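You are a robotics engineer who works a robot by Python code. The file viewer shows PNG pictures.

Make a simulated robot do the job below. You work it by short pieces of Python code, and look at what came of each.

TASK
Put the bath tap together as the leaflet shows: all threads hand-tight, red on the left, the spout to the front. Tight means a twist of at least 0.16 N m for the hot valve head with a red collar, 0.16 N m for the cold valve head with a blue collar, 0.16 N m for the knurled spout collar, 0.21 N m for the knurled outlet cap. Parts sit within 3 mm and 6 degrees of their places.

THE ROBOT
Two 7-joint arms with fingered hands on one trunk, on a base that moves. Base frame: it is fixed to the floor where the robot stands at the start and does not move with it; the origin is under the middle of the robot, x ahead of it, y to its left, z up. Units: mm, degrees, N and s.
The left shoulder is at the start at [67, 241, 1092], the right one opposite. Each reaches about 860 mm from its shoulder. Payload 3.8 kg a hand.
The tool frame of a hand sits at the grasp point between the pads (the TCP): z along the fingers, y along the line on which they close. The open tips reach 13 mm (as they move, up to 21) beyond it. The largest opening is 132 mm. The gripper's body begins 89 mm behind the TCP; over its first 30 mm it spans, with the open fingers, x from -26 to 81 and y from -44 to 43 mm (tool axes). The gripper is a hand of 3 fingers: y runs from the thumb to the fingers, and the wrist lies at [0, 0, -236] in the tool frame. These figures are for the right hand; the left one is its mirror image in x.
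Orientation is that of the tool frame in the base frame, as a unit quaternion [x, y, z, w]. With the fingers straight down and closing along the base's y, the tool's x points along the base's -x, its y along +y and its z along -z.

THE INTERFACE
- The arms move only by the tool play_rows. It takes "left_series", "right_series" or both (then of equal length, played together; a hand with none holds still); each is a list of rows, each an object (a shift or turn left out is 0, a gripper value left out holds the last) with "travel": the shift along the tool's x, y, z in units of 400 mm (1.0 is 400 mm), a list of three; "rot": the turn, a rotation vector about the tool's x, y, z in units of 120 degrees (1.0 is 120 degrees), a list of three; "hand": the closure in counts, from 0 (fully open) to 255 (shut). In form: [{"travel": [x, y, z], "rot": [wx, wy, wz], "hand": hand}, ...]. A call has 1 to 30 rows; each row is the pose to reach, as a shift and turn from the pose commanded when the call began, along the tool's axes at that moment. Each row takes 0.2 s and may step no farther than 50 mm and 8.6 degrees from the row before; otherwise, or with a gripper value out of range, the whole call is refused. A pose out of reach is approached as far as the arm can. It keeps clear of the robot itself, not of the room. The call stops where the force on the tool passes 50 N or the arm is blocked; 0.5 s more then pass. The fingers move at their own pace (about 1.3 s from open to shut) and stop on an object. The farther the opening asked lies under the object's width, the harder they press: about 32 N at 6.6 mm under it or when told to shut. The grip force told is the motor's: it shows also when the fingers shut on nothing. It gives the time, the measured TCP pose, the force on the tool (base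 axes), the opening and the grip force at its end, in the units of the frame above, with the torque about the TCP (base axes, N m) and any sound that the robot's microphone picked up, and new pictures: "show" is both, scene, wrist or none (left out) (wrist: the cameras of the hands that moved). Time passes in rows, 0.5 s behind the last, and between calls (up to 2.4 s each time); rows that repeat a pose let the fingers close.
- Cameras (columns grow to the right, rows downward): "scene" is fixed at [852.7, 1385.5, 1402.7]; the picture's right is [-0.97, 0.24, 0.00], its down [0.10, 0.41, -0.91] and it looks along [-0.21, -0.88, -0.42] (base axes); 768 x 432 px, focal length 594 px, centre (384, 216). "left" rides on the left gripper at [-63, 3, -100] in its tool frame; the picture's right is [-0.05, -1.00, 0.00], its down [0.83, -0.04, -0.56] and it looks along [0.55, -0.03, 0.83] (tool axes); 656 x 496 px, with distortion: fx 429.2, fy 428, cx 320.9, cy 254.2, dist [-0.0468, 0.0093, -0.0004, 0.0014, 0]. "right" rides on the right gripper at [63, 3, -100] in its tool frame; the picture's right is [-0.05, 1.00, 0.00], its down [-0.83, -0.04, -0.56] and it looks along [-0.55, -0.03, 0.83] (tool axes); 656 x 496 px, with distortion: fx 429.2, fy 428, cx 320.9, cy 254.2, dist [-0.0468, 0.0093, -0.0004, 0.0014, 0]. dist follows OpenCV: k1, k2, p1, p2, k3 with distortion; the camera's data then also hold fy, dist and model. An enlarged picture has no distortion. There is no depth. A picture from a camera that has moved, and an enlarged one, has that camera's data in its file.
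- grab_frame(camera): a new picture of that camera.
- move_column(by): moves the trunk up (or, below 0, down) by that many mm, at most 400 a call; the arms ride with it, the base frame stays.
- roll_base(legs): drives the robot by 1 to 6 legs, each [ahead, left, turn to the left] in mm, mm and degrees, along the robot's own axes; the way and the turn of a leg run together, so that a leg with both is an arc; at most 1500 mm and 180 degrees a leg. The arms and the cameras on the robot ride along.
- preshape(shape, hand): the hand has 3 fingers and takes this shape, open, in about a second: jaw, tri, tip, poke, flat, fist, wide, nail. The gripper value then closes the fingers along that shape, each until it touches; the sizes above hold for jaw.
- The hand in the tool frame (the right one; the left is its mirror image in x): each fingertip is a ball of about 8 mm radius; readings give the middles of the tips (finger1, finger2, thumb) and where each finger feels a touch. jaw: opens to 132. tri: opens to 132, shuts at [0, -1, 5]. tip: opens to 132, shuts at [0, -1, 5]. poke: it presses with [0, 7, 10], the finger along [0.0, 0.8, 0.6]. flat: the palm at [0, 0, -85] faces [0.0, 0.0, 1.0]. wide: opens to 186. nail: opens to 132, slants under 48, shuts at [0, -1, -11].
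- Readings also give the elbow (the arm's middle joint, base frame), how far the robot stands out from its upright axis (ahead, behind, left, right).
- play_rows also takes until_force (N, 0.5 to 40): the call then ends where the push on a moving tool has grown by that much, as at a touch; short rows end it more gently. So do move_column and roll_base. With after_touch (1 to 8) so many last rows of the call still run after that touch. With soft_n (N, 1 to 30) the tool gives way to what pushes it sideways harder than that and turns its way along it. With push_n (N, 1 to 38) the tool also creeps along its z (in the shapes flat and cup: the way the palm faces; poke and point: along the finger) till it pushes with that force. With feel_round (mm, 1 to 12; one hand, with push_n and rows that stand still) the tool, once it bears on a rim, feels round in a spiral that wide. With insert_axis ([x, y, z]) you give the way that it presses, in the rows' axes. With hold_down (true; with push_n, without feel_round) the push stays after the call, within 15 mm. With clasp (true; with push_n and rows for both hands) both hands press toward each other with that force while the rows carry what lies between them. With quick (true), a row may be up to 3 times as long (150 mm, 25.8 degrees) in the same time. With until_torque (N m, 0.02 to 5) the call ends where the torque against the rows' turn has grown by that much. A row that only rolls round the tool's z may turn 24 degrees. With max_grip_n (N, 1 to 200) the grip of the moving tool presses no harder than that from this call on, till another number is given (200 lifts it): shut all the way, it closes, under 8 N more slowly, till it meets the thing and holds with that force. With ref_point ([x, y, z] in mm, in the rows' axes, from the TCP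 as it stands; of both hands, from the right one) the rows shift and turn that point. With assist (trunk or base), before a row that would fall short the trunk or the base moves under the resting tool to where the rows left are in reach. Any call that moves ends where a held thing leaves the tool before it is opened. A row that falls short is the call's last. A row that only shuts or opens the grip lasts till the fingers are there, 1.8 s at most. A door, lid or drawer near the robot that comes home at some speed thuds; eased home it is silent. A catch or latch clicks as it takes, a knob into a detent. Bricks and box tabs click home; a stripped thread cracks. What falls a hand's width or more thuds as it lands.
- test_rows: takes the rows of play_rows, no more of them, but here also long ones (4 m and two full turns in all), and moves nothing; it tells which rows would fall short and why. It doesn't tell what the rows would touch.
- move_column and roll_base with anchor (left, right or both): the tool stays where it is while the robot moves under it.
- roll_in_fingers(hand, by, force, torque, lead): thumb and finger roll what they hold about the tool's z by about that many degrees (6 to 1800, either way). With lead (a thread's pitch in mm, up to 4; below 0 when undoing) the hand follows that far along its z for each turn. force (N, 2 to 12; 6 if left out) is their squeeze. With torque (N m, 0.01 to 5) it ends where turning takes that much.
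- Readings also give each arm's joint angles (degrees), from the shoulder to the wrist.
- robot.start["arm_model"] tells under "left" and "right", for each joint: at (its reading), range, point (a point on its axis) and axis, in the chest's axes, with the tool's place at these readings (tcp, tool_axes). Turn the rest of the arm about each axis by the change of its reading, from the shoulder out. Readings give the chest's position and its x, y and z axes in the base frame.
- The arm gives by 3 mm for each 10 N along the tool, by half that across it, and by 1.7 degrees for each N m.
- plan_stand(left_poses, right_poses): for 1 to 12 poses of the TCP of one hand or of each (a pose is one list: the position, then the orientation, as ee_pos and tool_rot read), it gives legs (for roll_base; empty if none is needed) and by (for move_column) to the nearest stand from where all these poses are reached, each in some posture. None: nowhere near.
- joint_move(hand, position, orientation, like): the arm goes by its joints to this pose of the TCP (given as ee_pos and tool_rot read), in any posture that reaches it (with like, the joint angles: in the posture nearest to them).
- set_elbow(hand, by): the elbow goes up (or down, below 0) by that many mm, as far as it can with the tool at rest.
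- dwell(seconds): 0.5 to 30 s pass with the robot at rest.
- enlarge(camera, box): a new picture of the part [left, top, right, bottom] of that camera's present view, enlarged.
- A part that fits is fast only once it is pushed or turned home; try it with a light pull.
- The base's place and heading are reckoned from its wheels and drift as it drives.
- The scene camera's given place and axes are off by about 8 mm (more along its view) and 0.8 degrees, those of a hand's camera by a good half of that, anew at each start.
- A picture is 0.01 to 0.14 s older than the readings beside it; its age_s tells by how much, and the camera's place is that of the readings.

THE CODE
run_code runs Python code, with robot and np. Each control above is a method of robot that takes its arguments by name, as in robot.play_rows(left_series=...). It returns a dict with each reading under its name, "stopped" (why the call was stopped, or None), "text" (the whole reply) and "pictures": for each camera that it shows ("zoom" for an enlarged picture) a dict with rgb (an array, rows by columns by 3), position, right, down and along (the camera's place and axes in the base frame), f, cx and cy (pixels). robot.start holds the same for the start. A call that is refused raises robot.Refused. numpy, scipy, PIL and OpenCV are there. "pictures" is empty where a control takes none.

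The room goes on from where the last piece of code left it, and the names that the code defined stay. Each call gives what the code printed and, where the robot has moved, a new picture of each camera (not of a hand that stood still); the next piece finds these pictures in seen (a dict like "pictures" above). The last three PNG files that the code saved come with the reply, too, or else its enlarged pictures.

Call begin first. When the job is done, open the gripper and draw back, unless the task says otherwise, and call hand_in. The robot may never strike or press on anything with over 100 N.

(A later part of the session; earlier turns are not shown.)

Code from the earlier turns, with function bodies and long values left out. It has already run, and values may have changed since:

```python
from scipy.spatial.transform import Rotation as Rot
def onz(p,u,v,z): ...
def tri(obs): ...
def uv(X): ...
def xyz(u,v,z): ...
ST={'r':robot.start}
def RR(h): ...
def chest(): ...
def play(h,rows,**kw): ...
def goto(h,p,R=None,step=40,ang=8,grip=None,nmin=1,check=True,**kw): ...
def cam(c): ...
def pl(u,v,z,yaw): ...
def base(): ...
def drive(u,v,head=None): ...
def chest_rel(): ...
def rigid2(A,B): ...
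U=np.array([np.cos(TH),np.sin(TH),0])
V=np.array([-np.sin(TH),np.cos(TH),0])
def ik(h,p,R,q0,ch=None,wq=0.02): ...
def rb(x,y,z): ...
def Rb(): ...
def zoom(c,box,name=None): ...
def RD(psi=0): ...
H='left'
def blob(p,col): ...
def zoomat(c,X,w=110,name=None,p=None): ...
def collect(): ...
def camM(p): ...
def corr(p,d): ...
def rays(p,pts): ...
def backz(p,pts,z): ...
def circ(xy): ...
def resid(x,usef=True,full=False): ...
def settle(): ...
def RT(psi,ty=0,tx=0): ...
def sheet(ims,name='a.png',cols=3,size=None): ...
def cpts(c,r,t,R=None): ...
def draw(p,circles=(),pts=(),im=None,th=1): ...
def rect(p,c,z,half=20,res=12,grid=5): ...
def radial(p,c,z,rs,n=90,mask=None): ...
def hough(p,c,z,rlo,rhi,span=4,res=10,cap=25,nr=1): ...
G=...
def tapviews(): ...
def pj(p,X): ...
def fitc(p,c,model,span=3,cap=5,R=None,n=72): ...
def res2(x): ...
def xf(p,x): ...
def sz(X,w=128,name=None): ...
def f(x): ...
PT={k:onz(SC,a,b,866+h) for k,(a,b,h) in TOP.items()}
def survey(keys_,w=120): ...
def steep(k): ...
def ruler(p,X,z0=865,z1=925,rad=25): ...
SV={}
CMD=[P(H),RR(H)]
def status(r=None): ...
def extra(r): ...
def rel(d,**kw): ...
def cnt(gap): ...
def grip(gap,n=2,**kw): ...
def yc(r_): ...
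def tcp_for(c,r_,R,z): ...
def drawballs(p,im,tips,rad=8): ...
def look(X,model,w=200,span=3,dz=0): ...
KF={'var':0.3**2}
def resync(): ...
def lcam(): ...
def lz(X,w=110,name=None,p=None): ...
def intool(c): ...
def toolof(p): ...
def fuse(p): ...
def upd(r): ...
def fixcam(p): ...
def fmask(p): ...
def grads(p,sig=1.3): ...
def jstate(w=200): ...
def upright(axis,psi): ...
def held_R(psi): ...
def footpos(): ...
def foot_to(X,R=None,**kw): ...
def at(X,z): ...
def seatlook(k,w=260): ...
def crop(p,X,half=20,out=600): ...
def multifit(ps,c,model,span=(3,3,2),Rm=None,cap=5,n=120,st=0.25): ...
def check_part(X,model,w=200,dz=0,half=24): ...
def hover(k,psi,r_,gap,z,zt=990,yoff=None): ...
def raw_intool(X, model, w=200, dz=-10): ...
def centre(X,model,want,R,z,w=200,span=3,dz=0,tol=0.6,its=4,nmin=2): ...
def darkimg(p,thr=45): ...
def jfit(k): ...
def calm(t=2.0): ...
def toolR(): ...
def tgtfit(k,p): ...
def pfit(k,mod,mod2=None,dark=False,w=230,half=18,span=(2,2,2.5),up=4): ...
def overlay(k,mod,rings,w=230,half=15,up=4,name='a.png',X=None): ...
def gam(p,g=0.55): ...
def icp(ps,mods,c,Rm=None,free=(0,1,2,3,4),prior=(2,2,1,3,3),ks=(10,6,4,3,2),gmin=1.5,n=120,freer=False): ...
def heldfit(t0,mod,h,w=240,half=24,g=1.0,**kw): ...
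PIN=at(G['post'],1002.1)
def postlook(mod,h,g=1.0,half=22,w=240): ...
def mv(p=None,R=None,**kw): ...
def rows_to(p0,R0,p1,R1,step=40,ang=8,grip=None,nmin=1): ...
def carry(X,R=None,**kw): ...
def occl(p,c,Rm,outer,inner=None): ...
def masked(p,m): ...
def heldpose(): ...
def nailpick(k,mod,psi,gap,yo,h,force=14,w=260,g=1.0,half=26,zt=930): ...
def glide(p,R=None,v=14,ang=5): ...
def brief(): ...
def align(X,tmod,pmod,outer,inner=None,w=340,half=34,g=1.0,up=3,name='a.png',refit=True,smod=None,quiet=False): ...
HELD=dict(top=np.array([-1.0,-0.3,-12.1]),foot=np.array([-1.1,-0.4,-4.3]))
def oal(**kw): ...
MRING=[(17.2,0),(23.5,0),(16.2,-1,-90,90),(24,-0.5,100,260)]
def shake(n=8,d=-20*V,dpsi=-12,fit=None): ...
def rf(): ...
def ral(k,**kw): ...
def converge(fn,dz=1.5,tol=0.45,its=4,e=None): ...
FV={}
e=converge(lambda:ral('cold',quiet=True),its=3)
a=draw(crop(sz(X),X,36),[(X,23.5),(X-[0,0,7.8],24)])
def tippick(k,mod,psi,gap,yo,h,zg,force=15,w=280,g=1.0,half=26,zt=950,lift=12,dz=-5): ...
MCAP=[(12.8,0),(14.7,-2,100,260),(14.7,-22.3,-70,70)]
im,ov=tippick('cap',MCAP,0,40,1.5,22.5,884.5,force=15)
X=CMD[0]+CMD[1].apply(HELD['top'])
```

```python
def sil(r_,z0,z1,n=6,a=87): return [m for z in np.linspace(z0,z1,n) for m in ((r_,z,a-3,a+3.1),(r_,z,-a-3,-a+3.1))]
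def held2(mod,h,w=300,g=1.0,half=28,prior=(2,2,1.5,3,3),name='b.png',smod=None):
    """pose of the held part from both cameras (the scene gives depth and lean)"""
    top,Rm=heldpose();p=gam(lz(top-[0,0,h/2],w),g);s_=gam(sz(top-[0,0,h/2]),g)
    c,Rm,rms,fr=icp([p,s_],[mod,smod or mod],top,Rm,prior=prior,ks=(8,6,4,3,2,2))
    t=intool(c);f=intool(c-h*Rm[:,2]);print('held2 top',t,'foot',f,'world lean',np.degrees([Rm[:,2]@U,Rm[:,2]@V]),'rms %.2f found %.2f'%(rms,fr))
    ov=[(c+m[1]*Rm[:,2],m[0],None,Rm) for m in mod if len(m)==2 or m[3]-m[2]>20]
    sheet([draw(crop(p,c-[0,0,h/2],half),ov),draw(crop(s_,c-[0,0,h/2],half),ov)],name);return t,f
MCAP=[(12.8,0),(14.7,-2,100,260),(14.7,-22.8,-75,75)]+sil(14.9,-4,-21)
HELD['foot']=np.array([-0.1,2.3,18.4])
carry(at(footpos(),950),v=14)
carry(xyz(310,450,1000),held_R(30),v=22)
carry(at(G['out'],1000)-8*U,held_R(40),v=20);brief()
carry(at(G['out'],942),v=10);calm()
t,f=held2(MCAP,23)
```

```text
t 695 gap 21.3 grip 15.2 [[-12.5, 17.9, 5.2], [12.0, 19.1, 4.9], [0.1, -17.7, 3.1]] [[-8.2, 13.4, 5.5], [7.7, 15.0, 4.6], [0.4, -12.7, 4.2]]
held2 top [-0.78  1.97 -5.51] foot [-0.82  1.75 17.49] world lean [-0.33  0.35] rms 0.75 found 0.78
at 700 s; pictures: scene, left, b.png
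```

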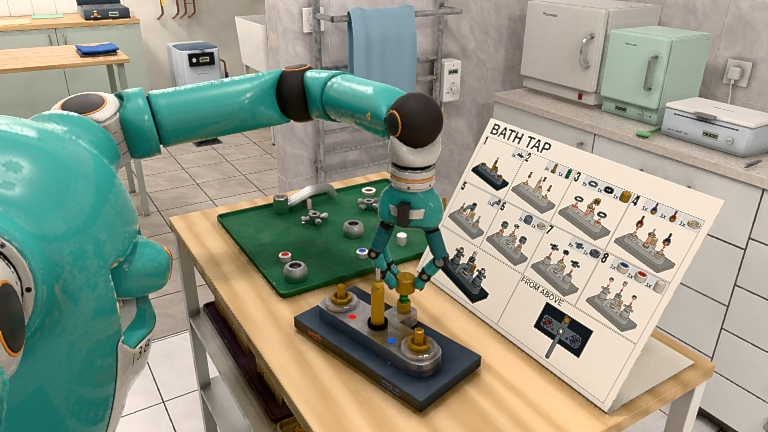

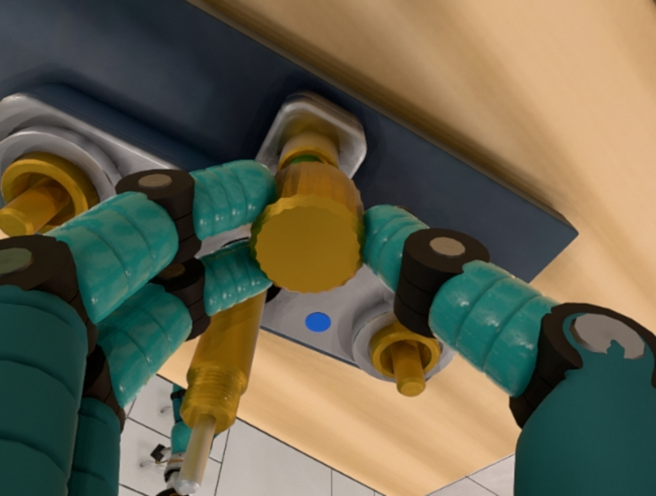

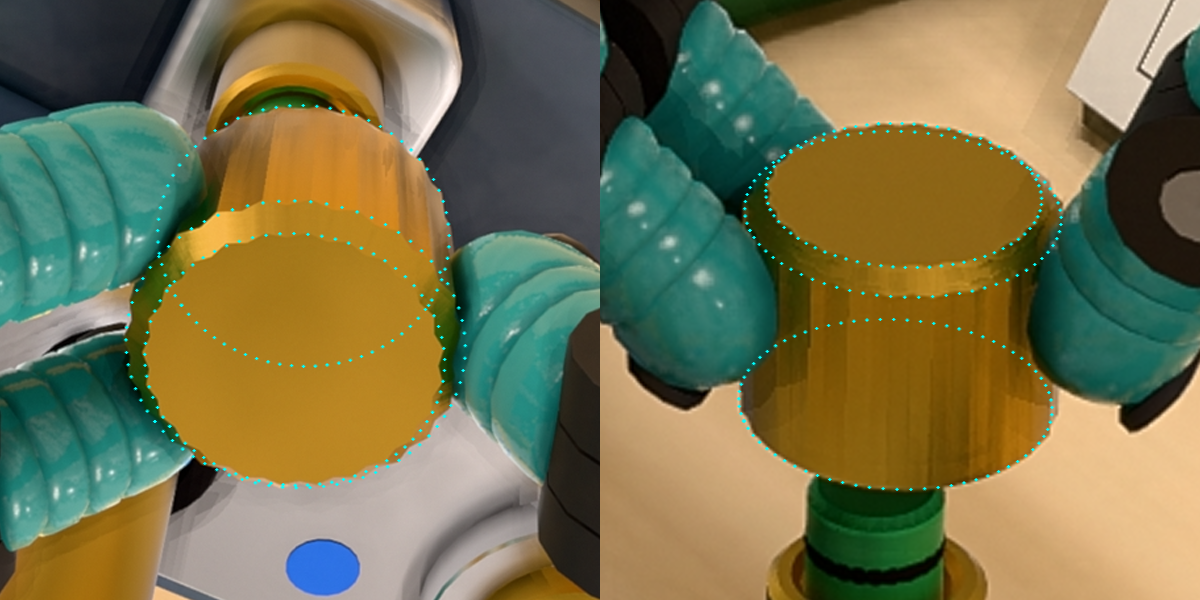

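```python
HELD.update(top=np.array([-0.5,2.3,-5.2]),foot=np.array([-0.55,2.08,17.8]))
TOUT=[(10.5,-16,-85,85),(10.5,-1,-100,100),(9.6,0)]+sil(10.5,-3,-14)
def cal(**kw): return align(G['out'],TOUT,MCAP,[(15,-2),(12.8,0),(15,-23)],None,w=330,half=30,up=8,**kw)
e=cal()
mv(CMD[0]-[e[0],e[1],0],held_R(40));settle();e=cal()
r=rel([-0.6*e[0],-0.6*e[1],3-e[2]],step=2,until_force=3);print(status());settle();e=cal()
e=converge(lambda:cal(quiet=True),e=e,dz=2,its=3)
```

```text
in hand: shift [ 0.45 -0.17  0.87] rms 0.62 found 0.86
 hand offset by the target [-0.27  0.31  0.  ] rms 0.39 found 0.57
 foot-target: model [ 0.02  1.61 19.67] left [-0.18  2.34 18.8 ] both [-0.68  1.88 19.98] rms 0.73 found 0.80
 in hand: shift [ 0.43 -0.18  0.85] rms 0.64 found 0.86
 hand offset by the target [0.09 0.09 0.  ] rms 0.39 found 0.55
 foot-target: model [ 0.7   0.08 19.62] left [ 0.83  0.58 18.76] both [ 0.49  0.22 19.65] rms 0.66 found 0.80
tcp [326.61 610.92 945.1 ] F [ 0.4 -0.6 -1.2] T [-0.06 -0.01 -0.02] gap 21.3 grip 15.2 
 in hand: shift [ 0.39 -0.18  0.8 ] rms 0.63 found 0.87
 hand offset by the target [-0.29  0.06  0.  ] rms 0.31 found 0.14
 foot-target: model [ 0.61 -0.01  3.01] left [0.31 0.35 2.21] both [-0.1  -0.01  3.13] rms 0.69 found 0.79
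at 704 s; pictures: scene, left, a.png
```

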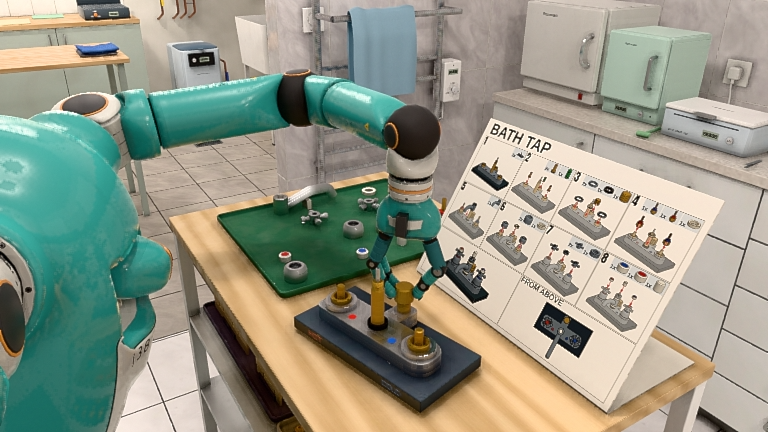

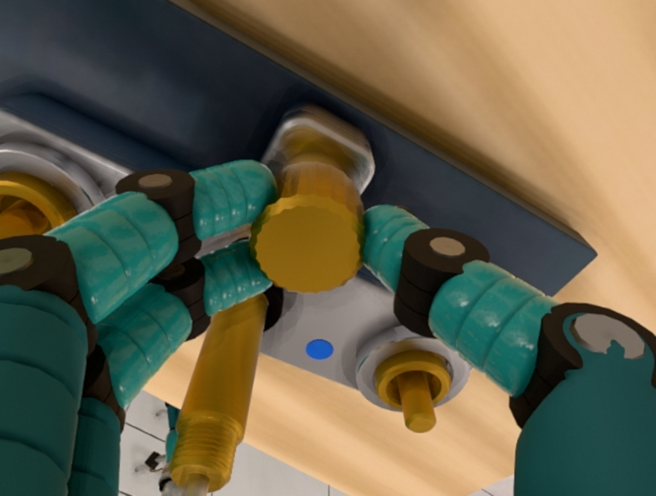

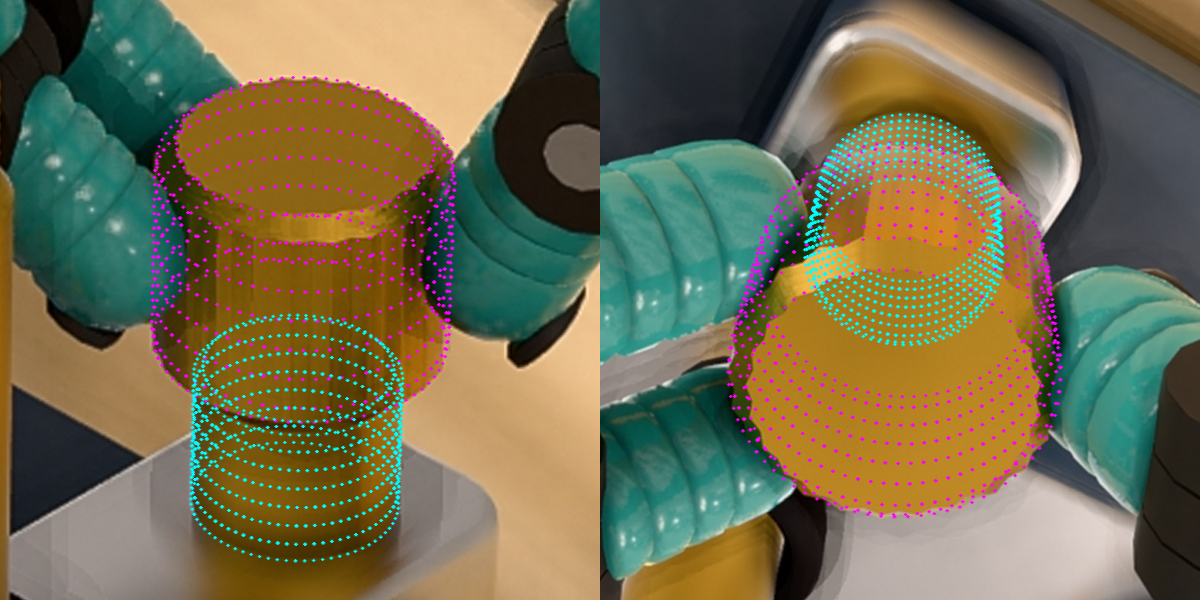

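```python
def big(mod): return [m for m in mod if len(m)==2 or m[3]-m[2]>20]
def sheight(k,mod,z0,half=28,span=4,g=1.0,tilt=False):
    """height (and, with tilt, lean) of a part on the axis k, from the scene camera"""
    X=at(G[k],z0);s_=gam(sz(X-[0,0,8]),g)
    c,sc=multifit([s_],X,[mod],span=(0,0,span),st=0.1)
    c,Rm,rms,fr=icp([s_],[mod],c,None,free=(0,1,2,3,4) if tilt else (0,1,2),prior=(0.3,0.3,2,1,1),ks=(3,2,2))
    im=draw(crop(s_,c-[0,0,8],half),[(c+m[1]*Rm[:,2],m[0],None,Rm) for m in big(mod)])
    print(' top z %.2f'%c[2],'off',(uv(c)-uv(X))[:2],'lean',np.degrees([Rm[:,2]@U,Rm[:,2]@V]),'rms %.2f found %.2f'%(rms,fr));return c[2],im
r=rel([0,0,-14],step=1,until_force=3);print(status(),uv(footpos()));brief()
z,im=sheight('out',MCAP,footpos()[2]+23,tilt=True)
sheet([im])
```

```text
tcp [326.99 610.48 936.9 ] F [-1.6 -1.   1. ] T [0.02 0.02 0.01] gap 21.2 grip 14.7 STOP: stopped in row 11 (left hand): the force on the tool changed by as much as was asked; the commanded pose now lies on the row's line, as far along as the tool got [328.11 608.46 919.12]
t 706 gap 21.2 grip 14.7 [[-12.5, 17.9, 5.2], [12.0, 19.1, 4.9], [0.0, -19.1, 4.3]] [[-8.2, 12.7, 4.5], [8.4, 13.3, 6.2], [0.2, -11.3, 4.2]]
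 top z 942.80 off [-0.04  0.02] lean [0.   0.02] rms 0.55 found 0.73
at 706 s; pictures: scene, left, a.png
```

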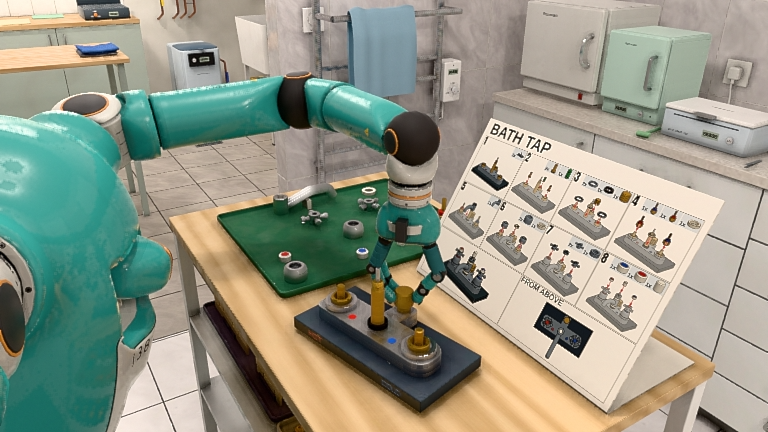

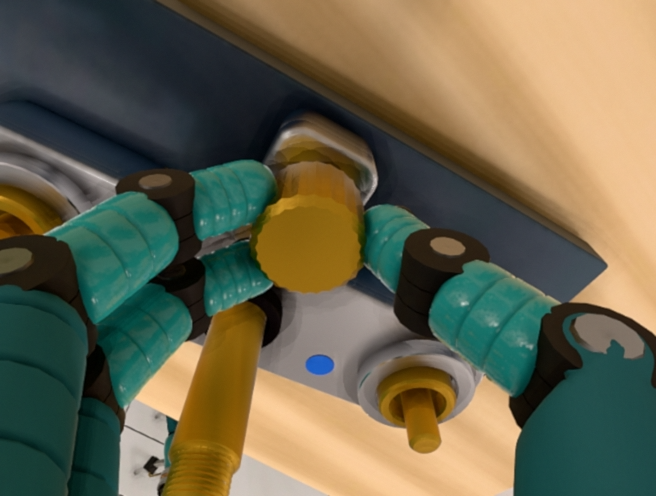

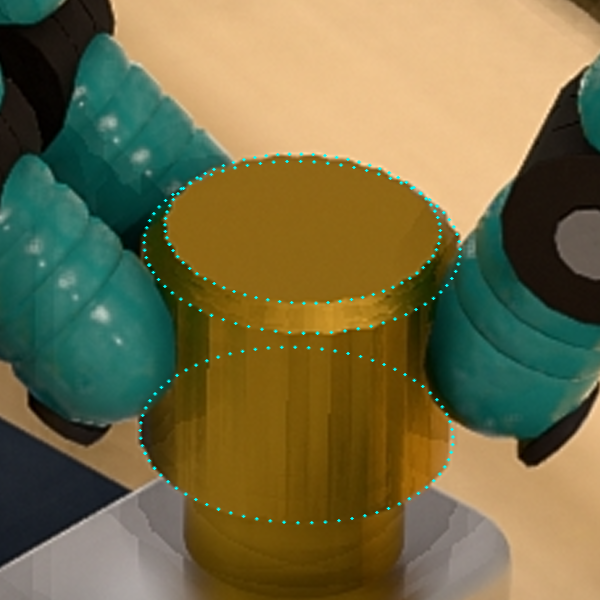

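```python
def psi_now():
    x=CMD[1].apply([1,0,0]);return float(np.degrees(np.arctan2(x@V,x@U)))
def turn(deg,piv,per=5,dz=0,hold=0,**kw):
    """clockwise from above by deg about the upright through the tool point piv"""
    p0,R0=CMD[0].copy(),CMD[1];C=p0+R0.apply(piv);n=int(np.ceil(abs(deg)/per));rows=[]
    for i in range(1,n+1):
        Q=Rot.from_euler('z',-deg*i/n,degrees=True);p=C+Q.apply(p0-C)+[0,0,dz*i/n]
        rows.append({'travel':list(R0.inv().apply(p-p0)/400),'rot':list(np.degrees((R0.inv()*Q*R0).as_rotvec())/120)})
    t=robot.test_rows(left_series=rows)['text']
    if not t.startswith('every row'): raise RuntimeError(t[:400])
    a0=psi_now();r=play(H,rows+[rows[-1]]*hold,**kw)
    if r['stopped'] or 'push_n' in kw or 'soft_n' in kw: resync()
    else:
        CMD[0]=p;CMD[1]=Q*R0;KF['var']+=0.2**2
    print('turned %.1f to psi %.1f'%((a0-psi_now()+180)%360-180,psi_now()),status(),[l for l in extra(r) if not l.startswith(('left','stopped'))]);return r
r=turn(75,HELD['top']*[1,1,0],push_n=3,until_torque=0.15);brief()
z,im=sheight('out',MCAP,z)
sheet([im])
```

```text
turned 74.9 to psi -34.8 tcp [329.17 611.34 936.3 ] F [-4.3  0.5  1.1] T [-0.03  0.02  0.03] gap 21.4 grip 15.0  []
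t 710 gap 21.4 grip 15.0 [[-12.5, 17.9, 5.2], [12.0, 19.1, 4.9], [-0.8, -18.3, 3.7]] [[-8.0, 14.0, 5.0], [7.9, 13.7, 5.0], [-0.1, -11.2, 4.1]]
 top z 939.93 off [ 0.02 -0.01] lean [0. 0.] rms 0.69 found 0.63
at 710 s; pictures: scene, left, a.png
```

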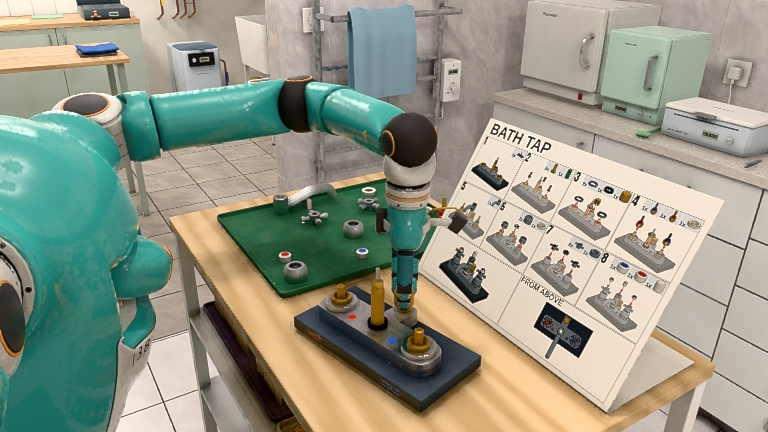

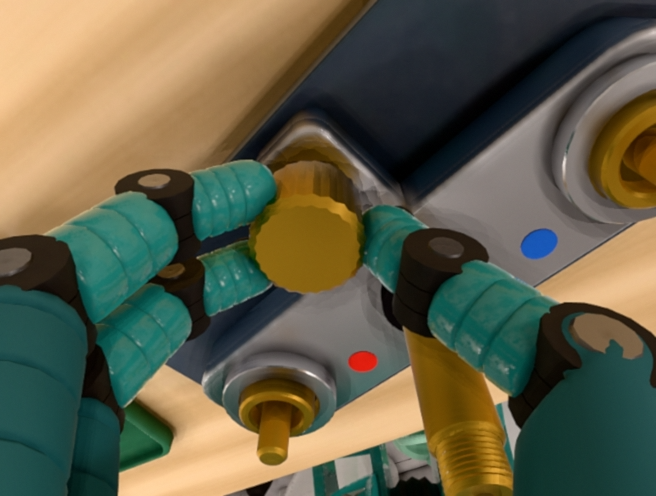

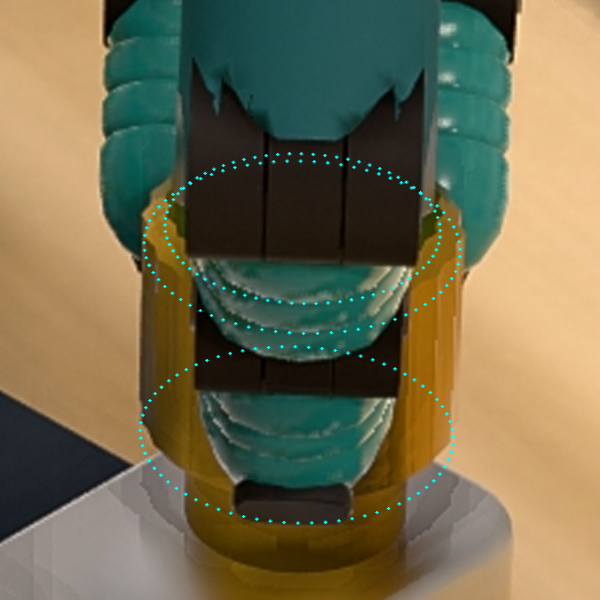

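```python
def regrip(k,mod,z,psi,gap,yo,dtcp,force,w=300,ang=8,g=1.0):
    grip(gap,2);brief_=ST['r'].get('left_touch')
    R=RD(psi);piv=np.array([0,yo,0])
    d=(psi-psi_now()+180)%360-180
    if abs(d)>1: turn(-d,piv,per=ang)
    calm(0.5)
    z,im=sheight(k,mod,z,span=2.5,g=g)
    X=at(G[k],z)
    for i in range(3):
        p=lz(X-[0,0,6],w);c,_,rms,fr=icp([p],[mod],X,None,free=(0,1),prior=(2,2,1,1,1),ks=(20,14,10,6,4,2));t=intool(c)
        want=np.array([0,yo,-dtcp]);e=t-want
        if np.linalg.norm(e[:2])<0.55 and abs(e[2])<1.0 and (CMD[1].inv()*R).magnitude()<0.01: break
        g_=1.0 if np.linalg.norm(e[:2])>1.1 else 0.7
        mv(CMD[0]+R.apply([g_*e[0],g_*e[1],e[2]]),R)
    r=play(H,[{'hand':255}]*2,max_grip_n=force);print(' regrip at',t,status())
    return z,im
z=942.5;tot=75
for i in range(3):
    z,im=regrip('out',MCAP,z,45,36,2.0,5.0,15)
    r=turn(80,[0,2.0,0],push_n=3,until_torque=0.15);tot+=80
    if r['stopped']: break
sheet([im])
```

```text
turned -79.8 to psi 45.0 tcp [328.4  608.02 935.4 ] F [ 0.3 -0.4 -0.4] T [ 0.01  0.02 -0.02] gap 35.9 grip 0.0  []
 top z 942.44 off [-0.03  0.02] lean [0. 0.] rms 0.50 found 0.97
 regrip at [ 0.19  2.67 -4.7 ] tcp [325.45 609.61 936.3 ] F [-2.3  2.  -0.2] T [ 0.05  0.   -0.01] gap 20.2 grip 11.0 
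turned 80.0 to psi -34.9 tcp [327.98 609.94 935.  ] F [-3.   4.5  3.8] T [0.05 0.01 0.05] gap 20.4 grip 15.2  []
turned -79.9 to psi 45.0 tcp [325.01 608.28 934.1 ] F [1.1 0.5 0.4] T [-0.01 -0.01  0.02] gap 35.1 grip 0.1  []
 top z 942.06 off [-0.05  0.03] lean [0. 0.] rms 0.50 found 0.97
 regrip at [ 0.35  1.49 -4.96] tcp [325.1  609.52 938.4 ] F [-0.8  1.1  0.1] T [ 0.01  0.   -0.02] gap 21.2 grip 14.9 
turned 79.7 to psi -34.7 tcp [327.68 611.3  936.5 ] F [-2.5  2.7  3. ] T [ 0.03  0.03 -0.01] gap 21.4 grip 15.2  []
turned -79.7 to psi 45.0 tcp [326.93 609.97 936.1 ] F [-0.5 -0.1 -0.1] T [-0.01  0.    0.02] gap 36.2 grip 0.1  []
 top z 941.68 off [-0.03  0.02] lean [0. 0.] rms 0.49 found 0.95
 regrip at [-0.47  1.47 -5.09] tcp [326.11 610.35 936.4 ] F [-0.8  0.8 -0.4] T [-0.01 -0.04 -0.03] gap 22.2 grip 15.4 
turned 80.1 to psi -35.1 tcp [328.92 610.9  935.5 ] F [0.1 1.8 2.3] T [-0.02  0.01  0.04] gap 21.8 grip 15.0  []
at 744 s; pictures: scene, a.png
```

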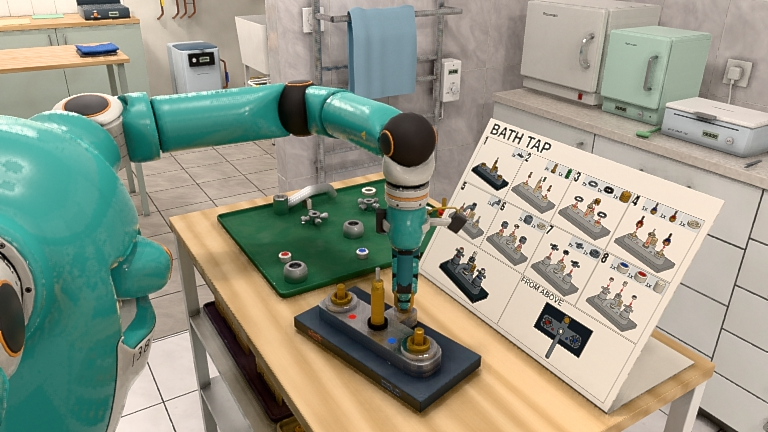

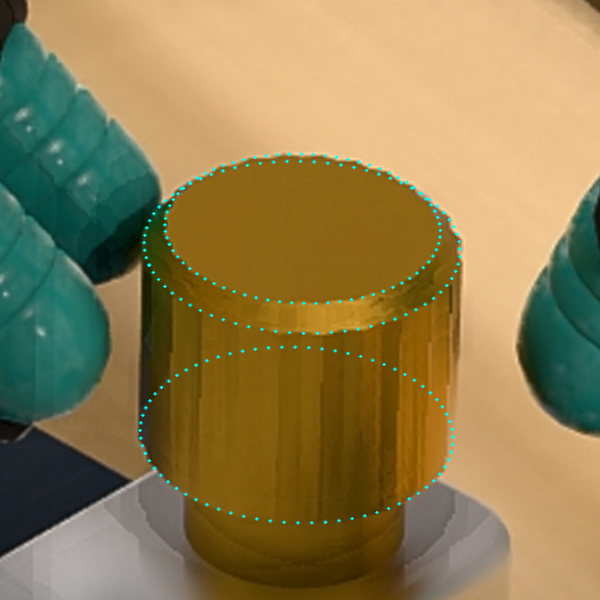

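```python
for i in range(12):
    z,im=regrip('out',MCAP,z,45,36,2.0,5.0,15)
    r=turn(80,[0,2.0,0],push_n=3,until_torque=0.15)
    if r['stopped'] or abs(r['left_wrist_torque'][2])>0.12: break
brief();sheet([im])
```

```text
turned -80.1 to psi 45.0 tcp [326.34 608.8  933.2 ] F [-0.1 -0.2  0.3] T [0.01 0.01 0.01] gap 36.8 grip 0.0  []
 top z 941.29 off [-0.01  0.01] lean [0. 0.] rms 0.51 found 0.96
 regrip at [ 0.2   1.63 -4.49] tcp [325.83 609.17 935.1 ] F [ 0.1 -0.3  0.3] T [ 0.01 -0.01 -0.01] gap 23.0 grip 15.1 
turned 80.0 to psi -34.9 tcp [328.03 612.03 934.4 ] F [-2.4  0.4  3.5] T [-0.03  0.01  0.01] gap 22.6 grip 14.7  []
turned -79.9 to psi 45.0 tcp [325.57 610.31 933.5 ] F [0.4 0.6 0. ] T [-0.01 -0.01 -0.01] gap 35.4 grip 0.0  []
 top z 940.91 off [0.01 0.  ] lean [0. 0.] rms 0.50 found 0.98
 regrip at [-1.24  1.51 -4.99] tcp [324.94 609.36 937.3 ] F [1.1 0.3 1.2] T [ 0.   -0.02  0.03] gap 22.0 grip 10.5 
turned 79.7 to psi -34.6 tcp [327.97 611.52 935.8 ] F [-1.5  3.6  2.2] T [-0.01  0.02  0.03] gap 21.3 grip 14.9  []
turned -79.6 to psi 45.0 tcp [325.86 609.9  933.7 ] F [-0.4  0.3 -0.1] T [ 0.01 -0.02  0.01] gap 36.9 grip 0.0  []
 top z 940.50 off [-0.01  0.01] lean [0. 0.] rms 0.56 found 0.98
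 regrip at [ 0.33  1.69 -5.78] tcp [325.67 610.28 933.5 ] F [-0.3  0.3  0.4] T [ 0.   -0.01 -0.03] gap 21.1 grip 10.2 
turned 80.0 to psi -35.2 tcp [328.71 609.28 932.7 ] F [-2.   3.   2.9] T [0.01 0.   0.02] gap 20.9 grip 15.0  []
turned -80.2 to psi 45.0 tcp [327.06 610.03 931.1 ] F [-0.1 -0.7  0.1] T [0.   0.   0.03] gap 35.3 grip 0.0  []
 top z 940.09 off [-0.01  0.02] lean [0. 0.] rms 0.51 found 0.96
 regrip at [ 0.67  2.5  -5.04] tcp [326.71 610.89 936.1 ] F [-1.1  1.3  0.5] T [ 0.03  0.02 -0.04] gap 21.5 grip 10.8 
turned 80.0 to psi -35.2 tcp [329.33 610.24 934.2 ] F [-2.7  1.2  3.7] T [0.   0.05 0.03] gap 21.3 grip 14.8  []
turned -80.2 to psi 45.0 tcp [327.03 609.94 932.1 ] F [-0.9  0.9  0. ] T [0.02 0.   0.  ] gap 36.4 grip 0.1  []
 top z 939.70 off [0.01 0.01] lean [0. 0.] rms 0.50 found 0.96
 regrip at [-0.92  1.23 -5.01] tcp [324.03 609.13 935.7 ] F [-0.9 -0.2 -0.6] T [ 0.03 -0.01 -0.02] gap 22.2 grip 10.7 
turned 80.0 to psi -34.9 tcp [327.43 612.44 933.9 ] F [-1.   4.1  0.7] T [0.02 0.05 0.02] gap 20.7 grip 14.5  []
turned -79.9 to psi 45.0 tcp [324.65 610.72 932.8 ] F [-1.   0.7  0.2] T [0.01 0.03 0.01] gap 36.5 grip 0.1  []
 top z 939.32 off [0.01 0.02] lean [0. 0.] rms 0.54 found 0.99
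 regrip at [ 0.03  1.74 -4.58] tcp [324.5  609.61 934.9 ] F [-1.6 -0.5 -0.1] T [0.01 0.04 0.  ] gap 23.1 grip 10.3 
turned 79.6 to psi -34.7 tcp [328.07 610.55 934.4 ] F [-4.2  3.   2. ] T [0.02 0.01 0.03] gap 23.4 grip 15.6  []
turned -79.7 to psi 45.0 tcp [326.36 609.52 933.2 ] F [-0.3  0.2 -0.5] T [-0.01  0.01  0.  ] gap 37.2 grip 0.1  []
 top z 938.91 off [0.01 0.01] lean [0. 0.] rms 0.54 found 0.99
 regrip at [ 0.59  2.17 -4.9 ] tcp [326.04 610.47 932.5 ] F [-0.8 -0.1 -0.1] T [ 0.01 -0.01  0.04] gap 23.1 grip 12.4 
turned 79.8 to psi -34.7 tcp [329.08 611.37 932.2 ] F [-1.4  3.2  3.3] T [ 0.02  0.04 -0.01] gap 22.0 grip 14.9  []
turned -79.7 to psi 45.0 tcp [326.55 609.78 928.7 ] F [-0.3  0.9  0. ] T [ 0.   -0.01 -0.02] gap 36.3 grip 0.0  []
 top z 938.52 off [-0.    0.02] lean [0. 0.] rms 0.50 found 0.98
 regrip at [ 0.41  1.93 -4.55] tcp [325.64 608.29 934.3 ] F [-0.8  0.  -0.2] T [-0.03  0.    0.03] gap 21.1 grip 9.5 
turned 80.0 to psi -35.2 tcp [328.29 611.21 934.1 ] F [-2.5  4.   2.3] T [-0.04 -0.01  0.01] gap 20.9 grip 14.9  []
turned -80.2 to psi 45.0 tcp [325.86 609.59 931.6 ] F [0.  0.  0.1] T [-0.02 -0.02 -0.01] gap 35.4 grip 0.1  []
 top z 938.11 off [0.02 0.01] lean [0. 0.] rms 0.49 found 0.98
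 regrip at [-0.13  1.79 -4.97] tcp [326.24 609.46 932.7 ] F [-0.7  1.2  0. ] T [ 0.01 -0.03 -0.03] gap 21.0 grip 14.9 
turned 80.0 to psi -34.9 tcp [327.33 611.52 931.7 ] F [-2.4  3.   2.2] T [-0.01  0.02  0.04] gap 21.0 grip 15.1  []
turned -79.9 to psi 45.0 tcp [325.8  608.76 930.8 ] F [0.5 0.2 0.5] T [0.   0.03 0.03] gap 36.1 grip 0.1  []
 top z 937.72 off [0.01 0.01] lean [0. 0.] rms 0.52 found 0.98
 regrip at [-0.27  1.67 -5.38] tcp [325.25 610.31 930.8 ] F [0.6 1.  0.6] T [ 0.02 -0.01 -0.04] gap 22.0 grip 15.5 
turned 35.8 to psi 9.2 tcp [326.32 611.33 929.7 ] F [0.9 0.9 0.3] T [-0.03 -0.01  0.03] gap 21.4 grip 15.0 STOP: stopped in row 8 (left hand): the torque grew by the amount asked; the commanded pose is now the measured one []
t 851 gap 21.4 grip 15.0 [[-12.2, 18.4, 5.5], [12.4, 18.4, 4.6], [-0.3, -18.3, 4.6]] [[-7.5, 14.1, 4.7], [9.1, 14.4, 5.5], [0.5, -12.2, 4.3]]
at 851 s; pictures: scene, left, a.png
```

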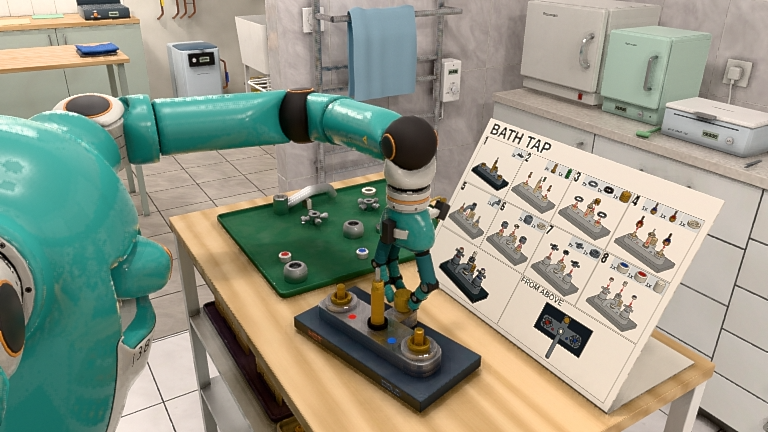

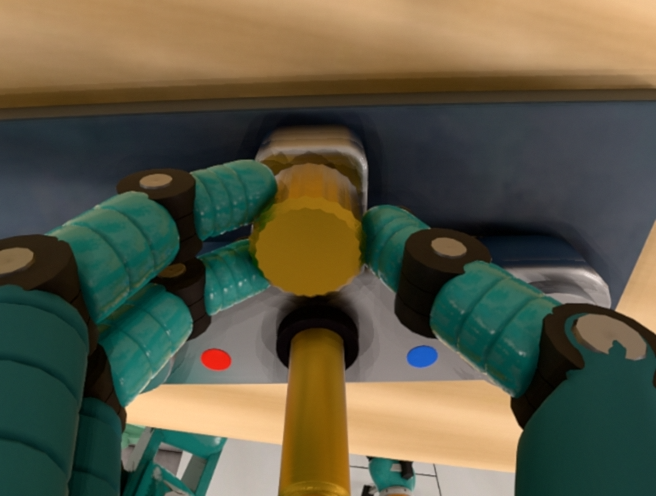

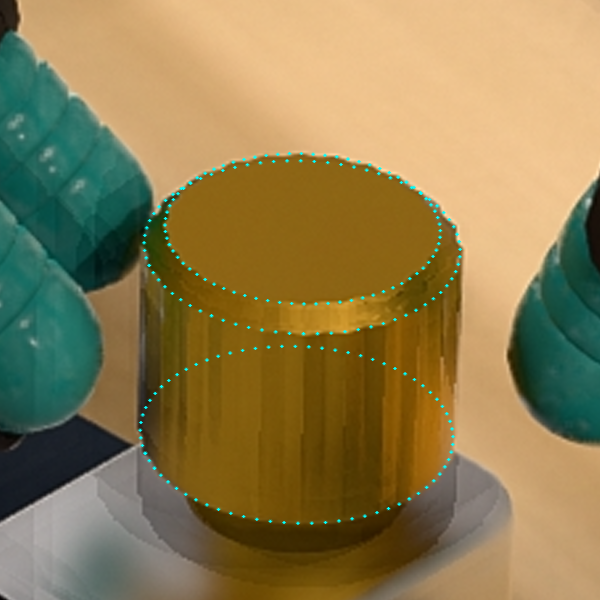

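```python
def tq(n=3):
    T=[];F=[]
    for i in range(n):
        r=settle();T.append(r['left_wrist_torque']);F.append(r['left_force'])
    return np.mean(T,0),np.mean(F,0)
def snd(r): return [l for l in extra(r) if not l.startswith(('left','stopped'))]
def tighten(piv,goal,step=1.5,nmax=16,lim=None):
    for i in range(nmax):
        p0,R0=CMD[0].copy(),CMD[1];C=p0+R0.apply(piv);Q=Rot.from_euler('z',-step,degrees=True);p=C+Q.apply(p0-C)
        row={'travel':list(R0.inv().apply(p-p0)/400),'rot':list(np.degrees((R0.inv()*Q*R0).as_rotvec())/120)}
        r=play(H,[row]);CMD[0]=p;CMD[1]=Q*R0;t1=r['left_wrist_torque'][2];s_=snd(r)
        T,F=tq(2);x=RR(H).apply([1,0,0])
        print('cmd %.1f read %.1f  Tz %.2f then %.3f'%(psi_now(),np.degrees(np.arctan2(x@V,x@U)),t1,T[2]),'F',F,'grip %.0f'%ST['r']['left_finger_force'],s_,r['stopped'] or '')
        if T[2]>=goal or s_ or r['stopped'] or (lim is not None and psi_now()<lim): break
    return T[2]
r=play(H,[{'hand':255}]*2,max_grip_n=25);print(status());print(tq())
T=tighten([0,2,0],0.29,lim=-30)
```

```text
tcp [326.26 611.45 929.3 ] F [-0.8 -0.4  1.9] T [-0.07 -0.05  0.08] gap 21.8 grip 25.5 
(array([-0.03, -0.02,  0.04]), array([-0.57, -0.  ,  2.33]))
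cmd 7.7 read 7.9  Tz 0.14 then 0.150 F [-0.4   0.35  2.5 ] grip 25 [] 
cmd 6.2 read 6.3  Tz 0.15 then 0.165 F [-0.2  2.4  2.3] grip 25 [] 
cmd 4.7 read 4.8  Tz 0.19 then 0.160 F [2.25 1.1  0.5 ] grip 25 [] 
cmd 3.2 read 3.5  Tz 0.18 then 0.170 F [0.45 1.   0.3 ] grip 25 [] 
cmd 1.7 read 1.9  Tz 0.22 then 0.185 F [-0.1   0.   -0.55] grip 25 [] 
cmd 0.2 read 0.4  Tz 0.21 then 0.205 F [ 0.75  0.45 -1.15] grip 25 [] 
cmd -1.3 read -1.2  Tz 0.22 then 0.210 F [ 0.05 -0.55  0.4 ] grip 25 [] 
cmd -2.8 read -2.3  Tz 0.18 then 0.190 F [ 0.35 -0.3   0.3 ] grip 25 [] 
cmd -4.3 read -4.0  Tz 0.21 then 0.200 F [-2.6   1.6   0.55] grip 25 [] 
cmd -5.8 read -5.5  Tz 0.22 then 0.235 F [0.05 0.35 0.25] grip 25 [] 
cmd -7.3 read -7.1  Tz 0.29 then 0.210 F [ 0.1  -2.15  2.45] grip 26 [] 
cmd -8.8 read -8.6  Tz 0.25 then 0.250 F [-2.3   1.   -0.25] grip 25 [] 
cmd -10.3 read -10.1  Tz 0.25 then 0.255 F [-3.   -0.2  -0.55] grip 25 [] 
cmd -11.8 read -11.5  Tz 0.25 then 0.240 F [ 0.1   0.05 -0.05] grip 25 [] 
cmd -13.3 read -13.0  Tz 0.26 then 0.265 F [-0.15  0.35 -0.2 ] grip 25 [] 
cmd -14.8 read -14.5  Tz 0.24 then 0.285 F [0.6 0.1 0. ] grip 25 []
at 877 s; pictures: scene, left
```

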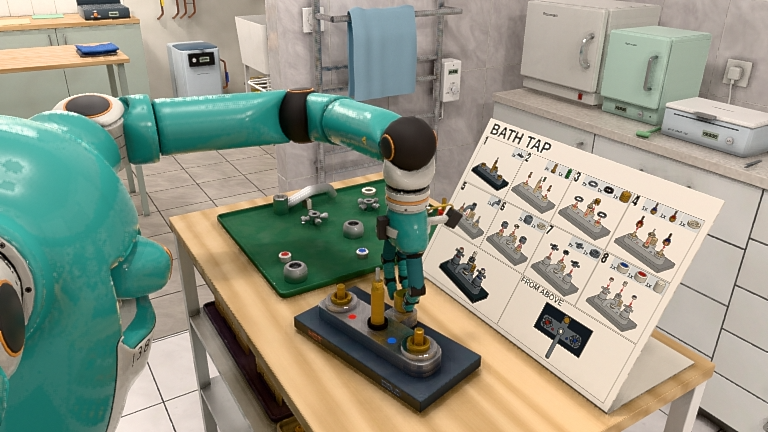

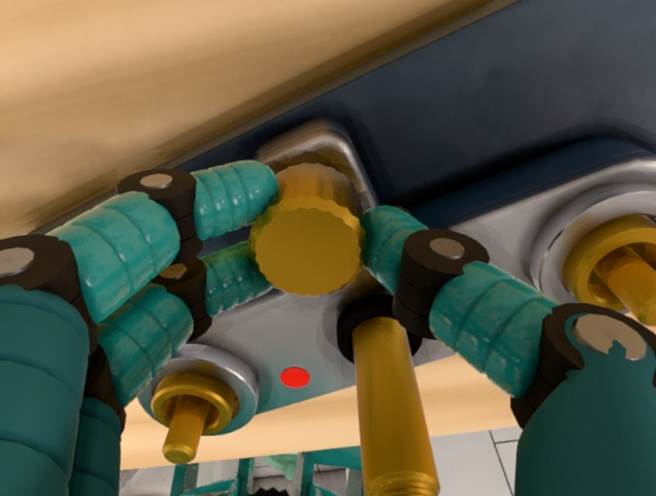

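```python
T=tighten([0,2,0],0.33,step=2,nmax=2);print(tq(6))
grip(36,2);print(tq(3))
r=rel([0,0,40],step=8);turn(-30,[0,2,0],per=8)
z,im=sheight('out',MCAP,937.4,span=2,tilt=True)
X=at(G['post'],935);s_=sz(X,170)
sheet([im,draw(s_,[(G['hot'],14.6),(G['cold'],14.6),(PIN,2)])],size=(900,600))
```

```text
cmd -16.8 read -16.4  Tz 0.26 then 0.280 F [-1.9   1.3   0.05] grip 25 [] 
cmd -18.8 read -18.5  Tz 0.29 then 0.290 F [-2.75  0.65  0.  ] grip 25 [] 
(array([0.  , 0.01, 0.28]), array([-2.27,  0.82, -0.  ]))
(array([-0.02,  0.  , -0.01]), array([-0.37,  0.23, -0.2 ]))
turned -30.0 to psi 11.1 tcp [328.13 610.74 970.9 ] F [-0.3  0.6 -0.9] T [-0.02  0.01 -0.02] gap 37.6 grip 0.1  []
 top z 937.49 off [0.   0.01] lean [-0.11  0.15] rms 0.49 found 0.93
at 889 s; pictures: scene, left, a.png
```

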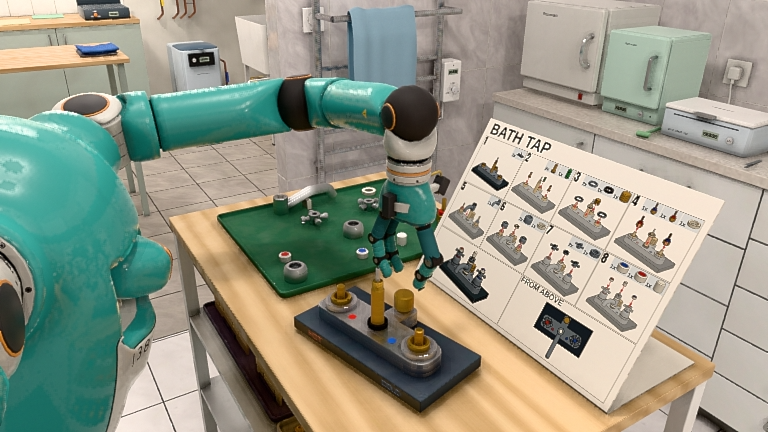

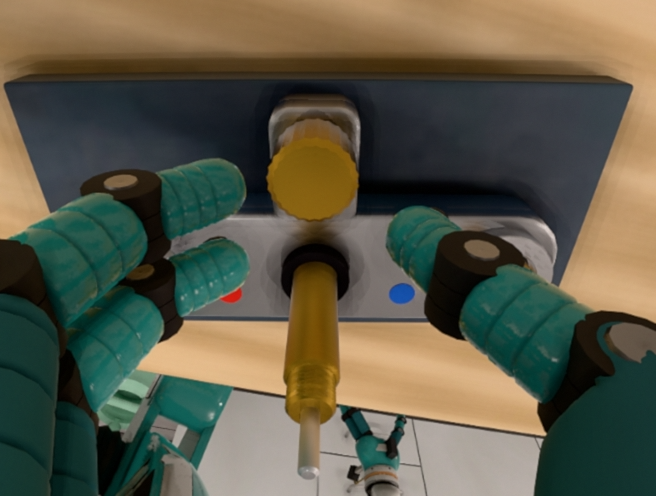

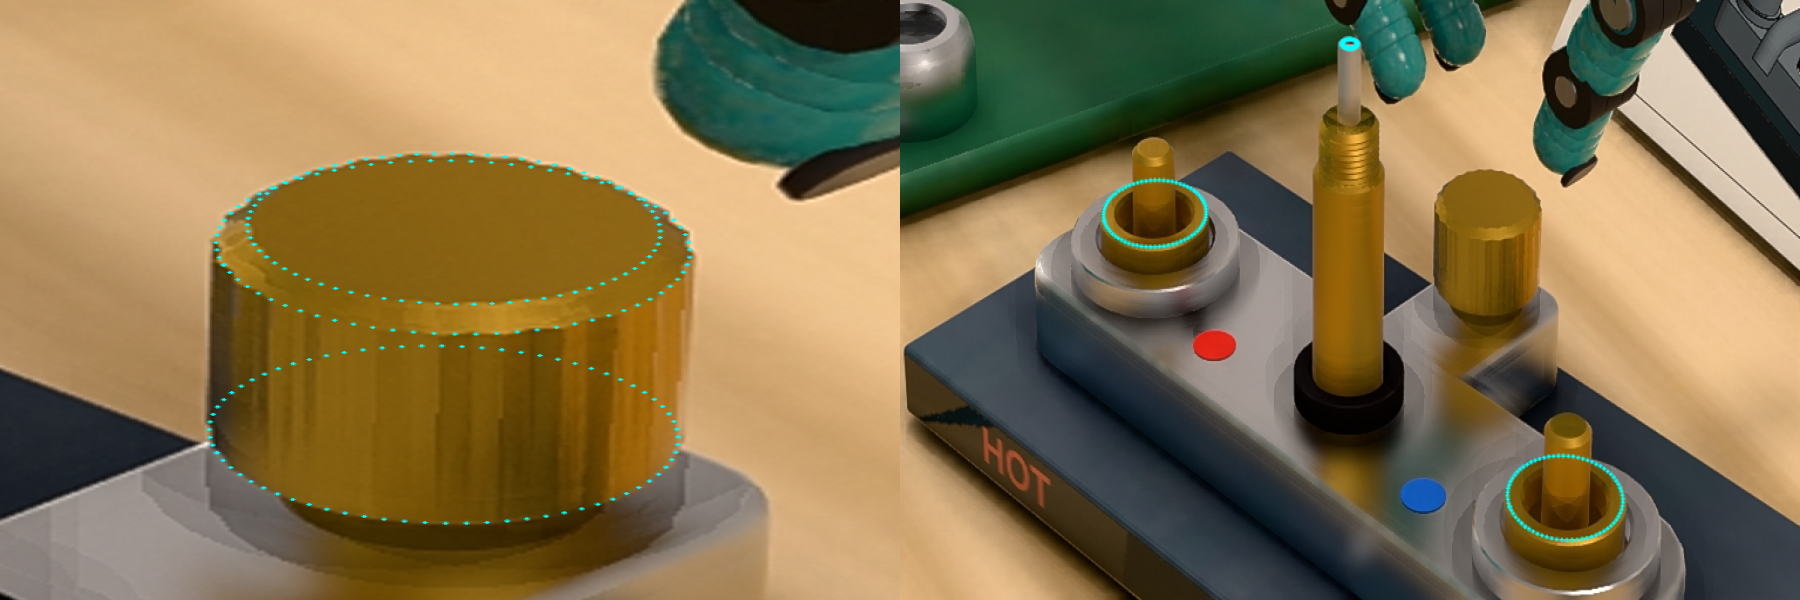

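```python
glide(at(CMD[0],1030),RD(14),v=20);glide(xyz(300,400,1030),v=30);glide(xyz(150,300,1000),RD(16.4),v=30)
X=at(PT['blue'],895);a=crop(sz(X),X,36,800)
HEAD=[(3.6,0),(4.9,-1.3),(4.9,-26),(11,-26),(11,-34),(15.35,-34.5),(15.35,-50),(10,-51),(9.5,-58)]
sheet([a,draw(a,[(PT['blue']+[0,0,m[1]],m[0]) for m in HEAD])])
for k,psi in (('red',16.4),('blue',35.5),('w2',90),('w1',0)):
    for z in (960,885):
        t=robot.test_rows(left_series=rows_to(CMD[0],CMD[1],at(PT[k],z),RD(psi)))['text'];print(k,z,t.split('\n')[0][:260])
print(ST['r']['trunk travel left (down, up)'])
```

```text
red 960 every row is in reach
red 885 left hand would fall short: row 5 (row 5: the arm is stretched; short by 4.0 mm and 0.0 degrees; another posture of the arm reaches the last pose; with assist the robot looks for a place from which the rows are in reach)
blue 960 every row is in reach
blue 885 every row is in reach
w2 960 every row is in reach
w2 885 every row is in reach
w1 960 every row is in reach
w1 885 every row is in reach
[-421.0, 61.0]
at 895 s; pictures: scene, left, a.png
```

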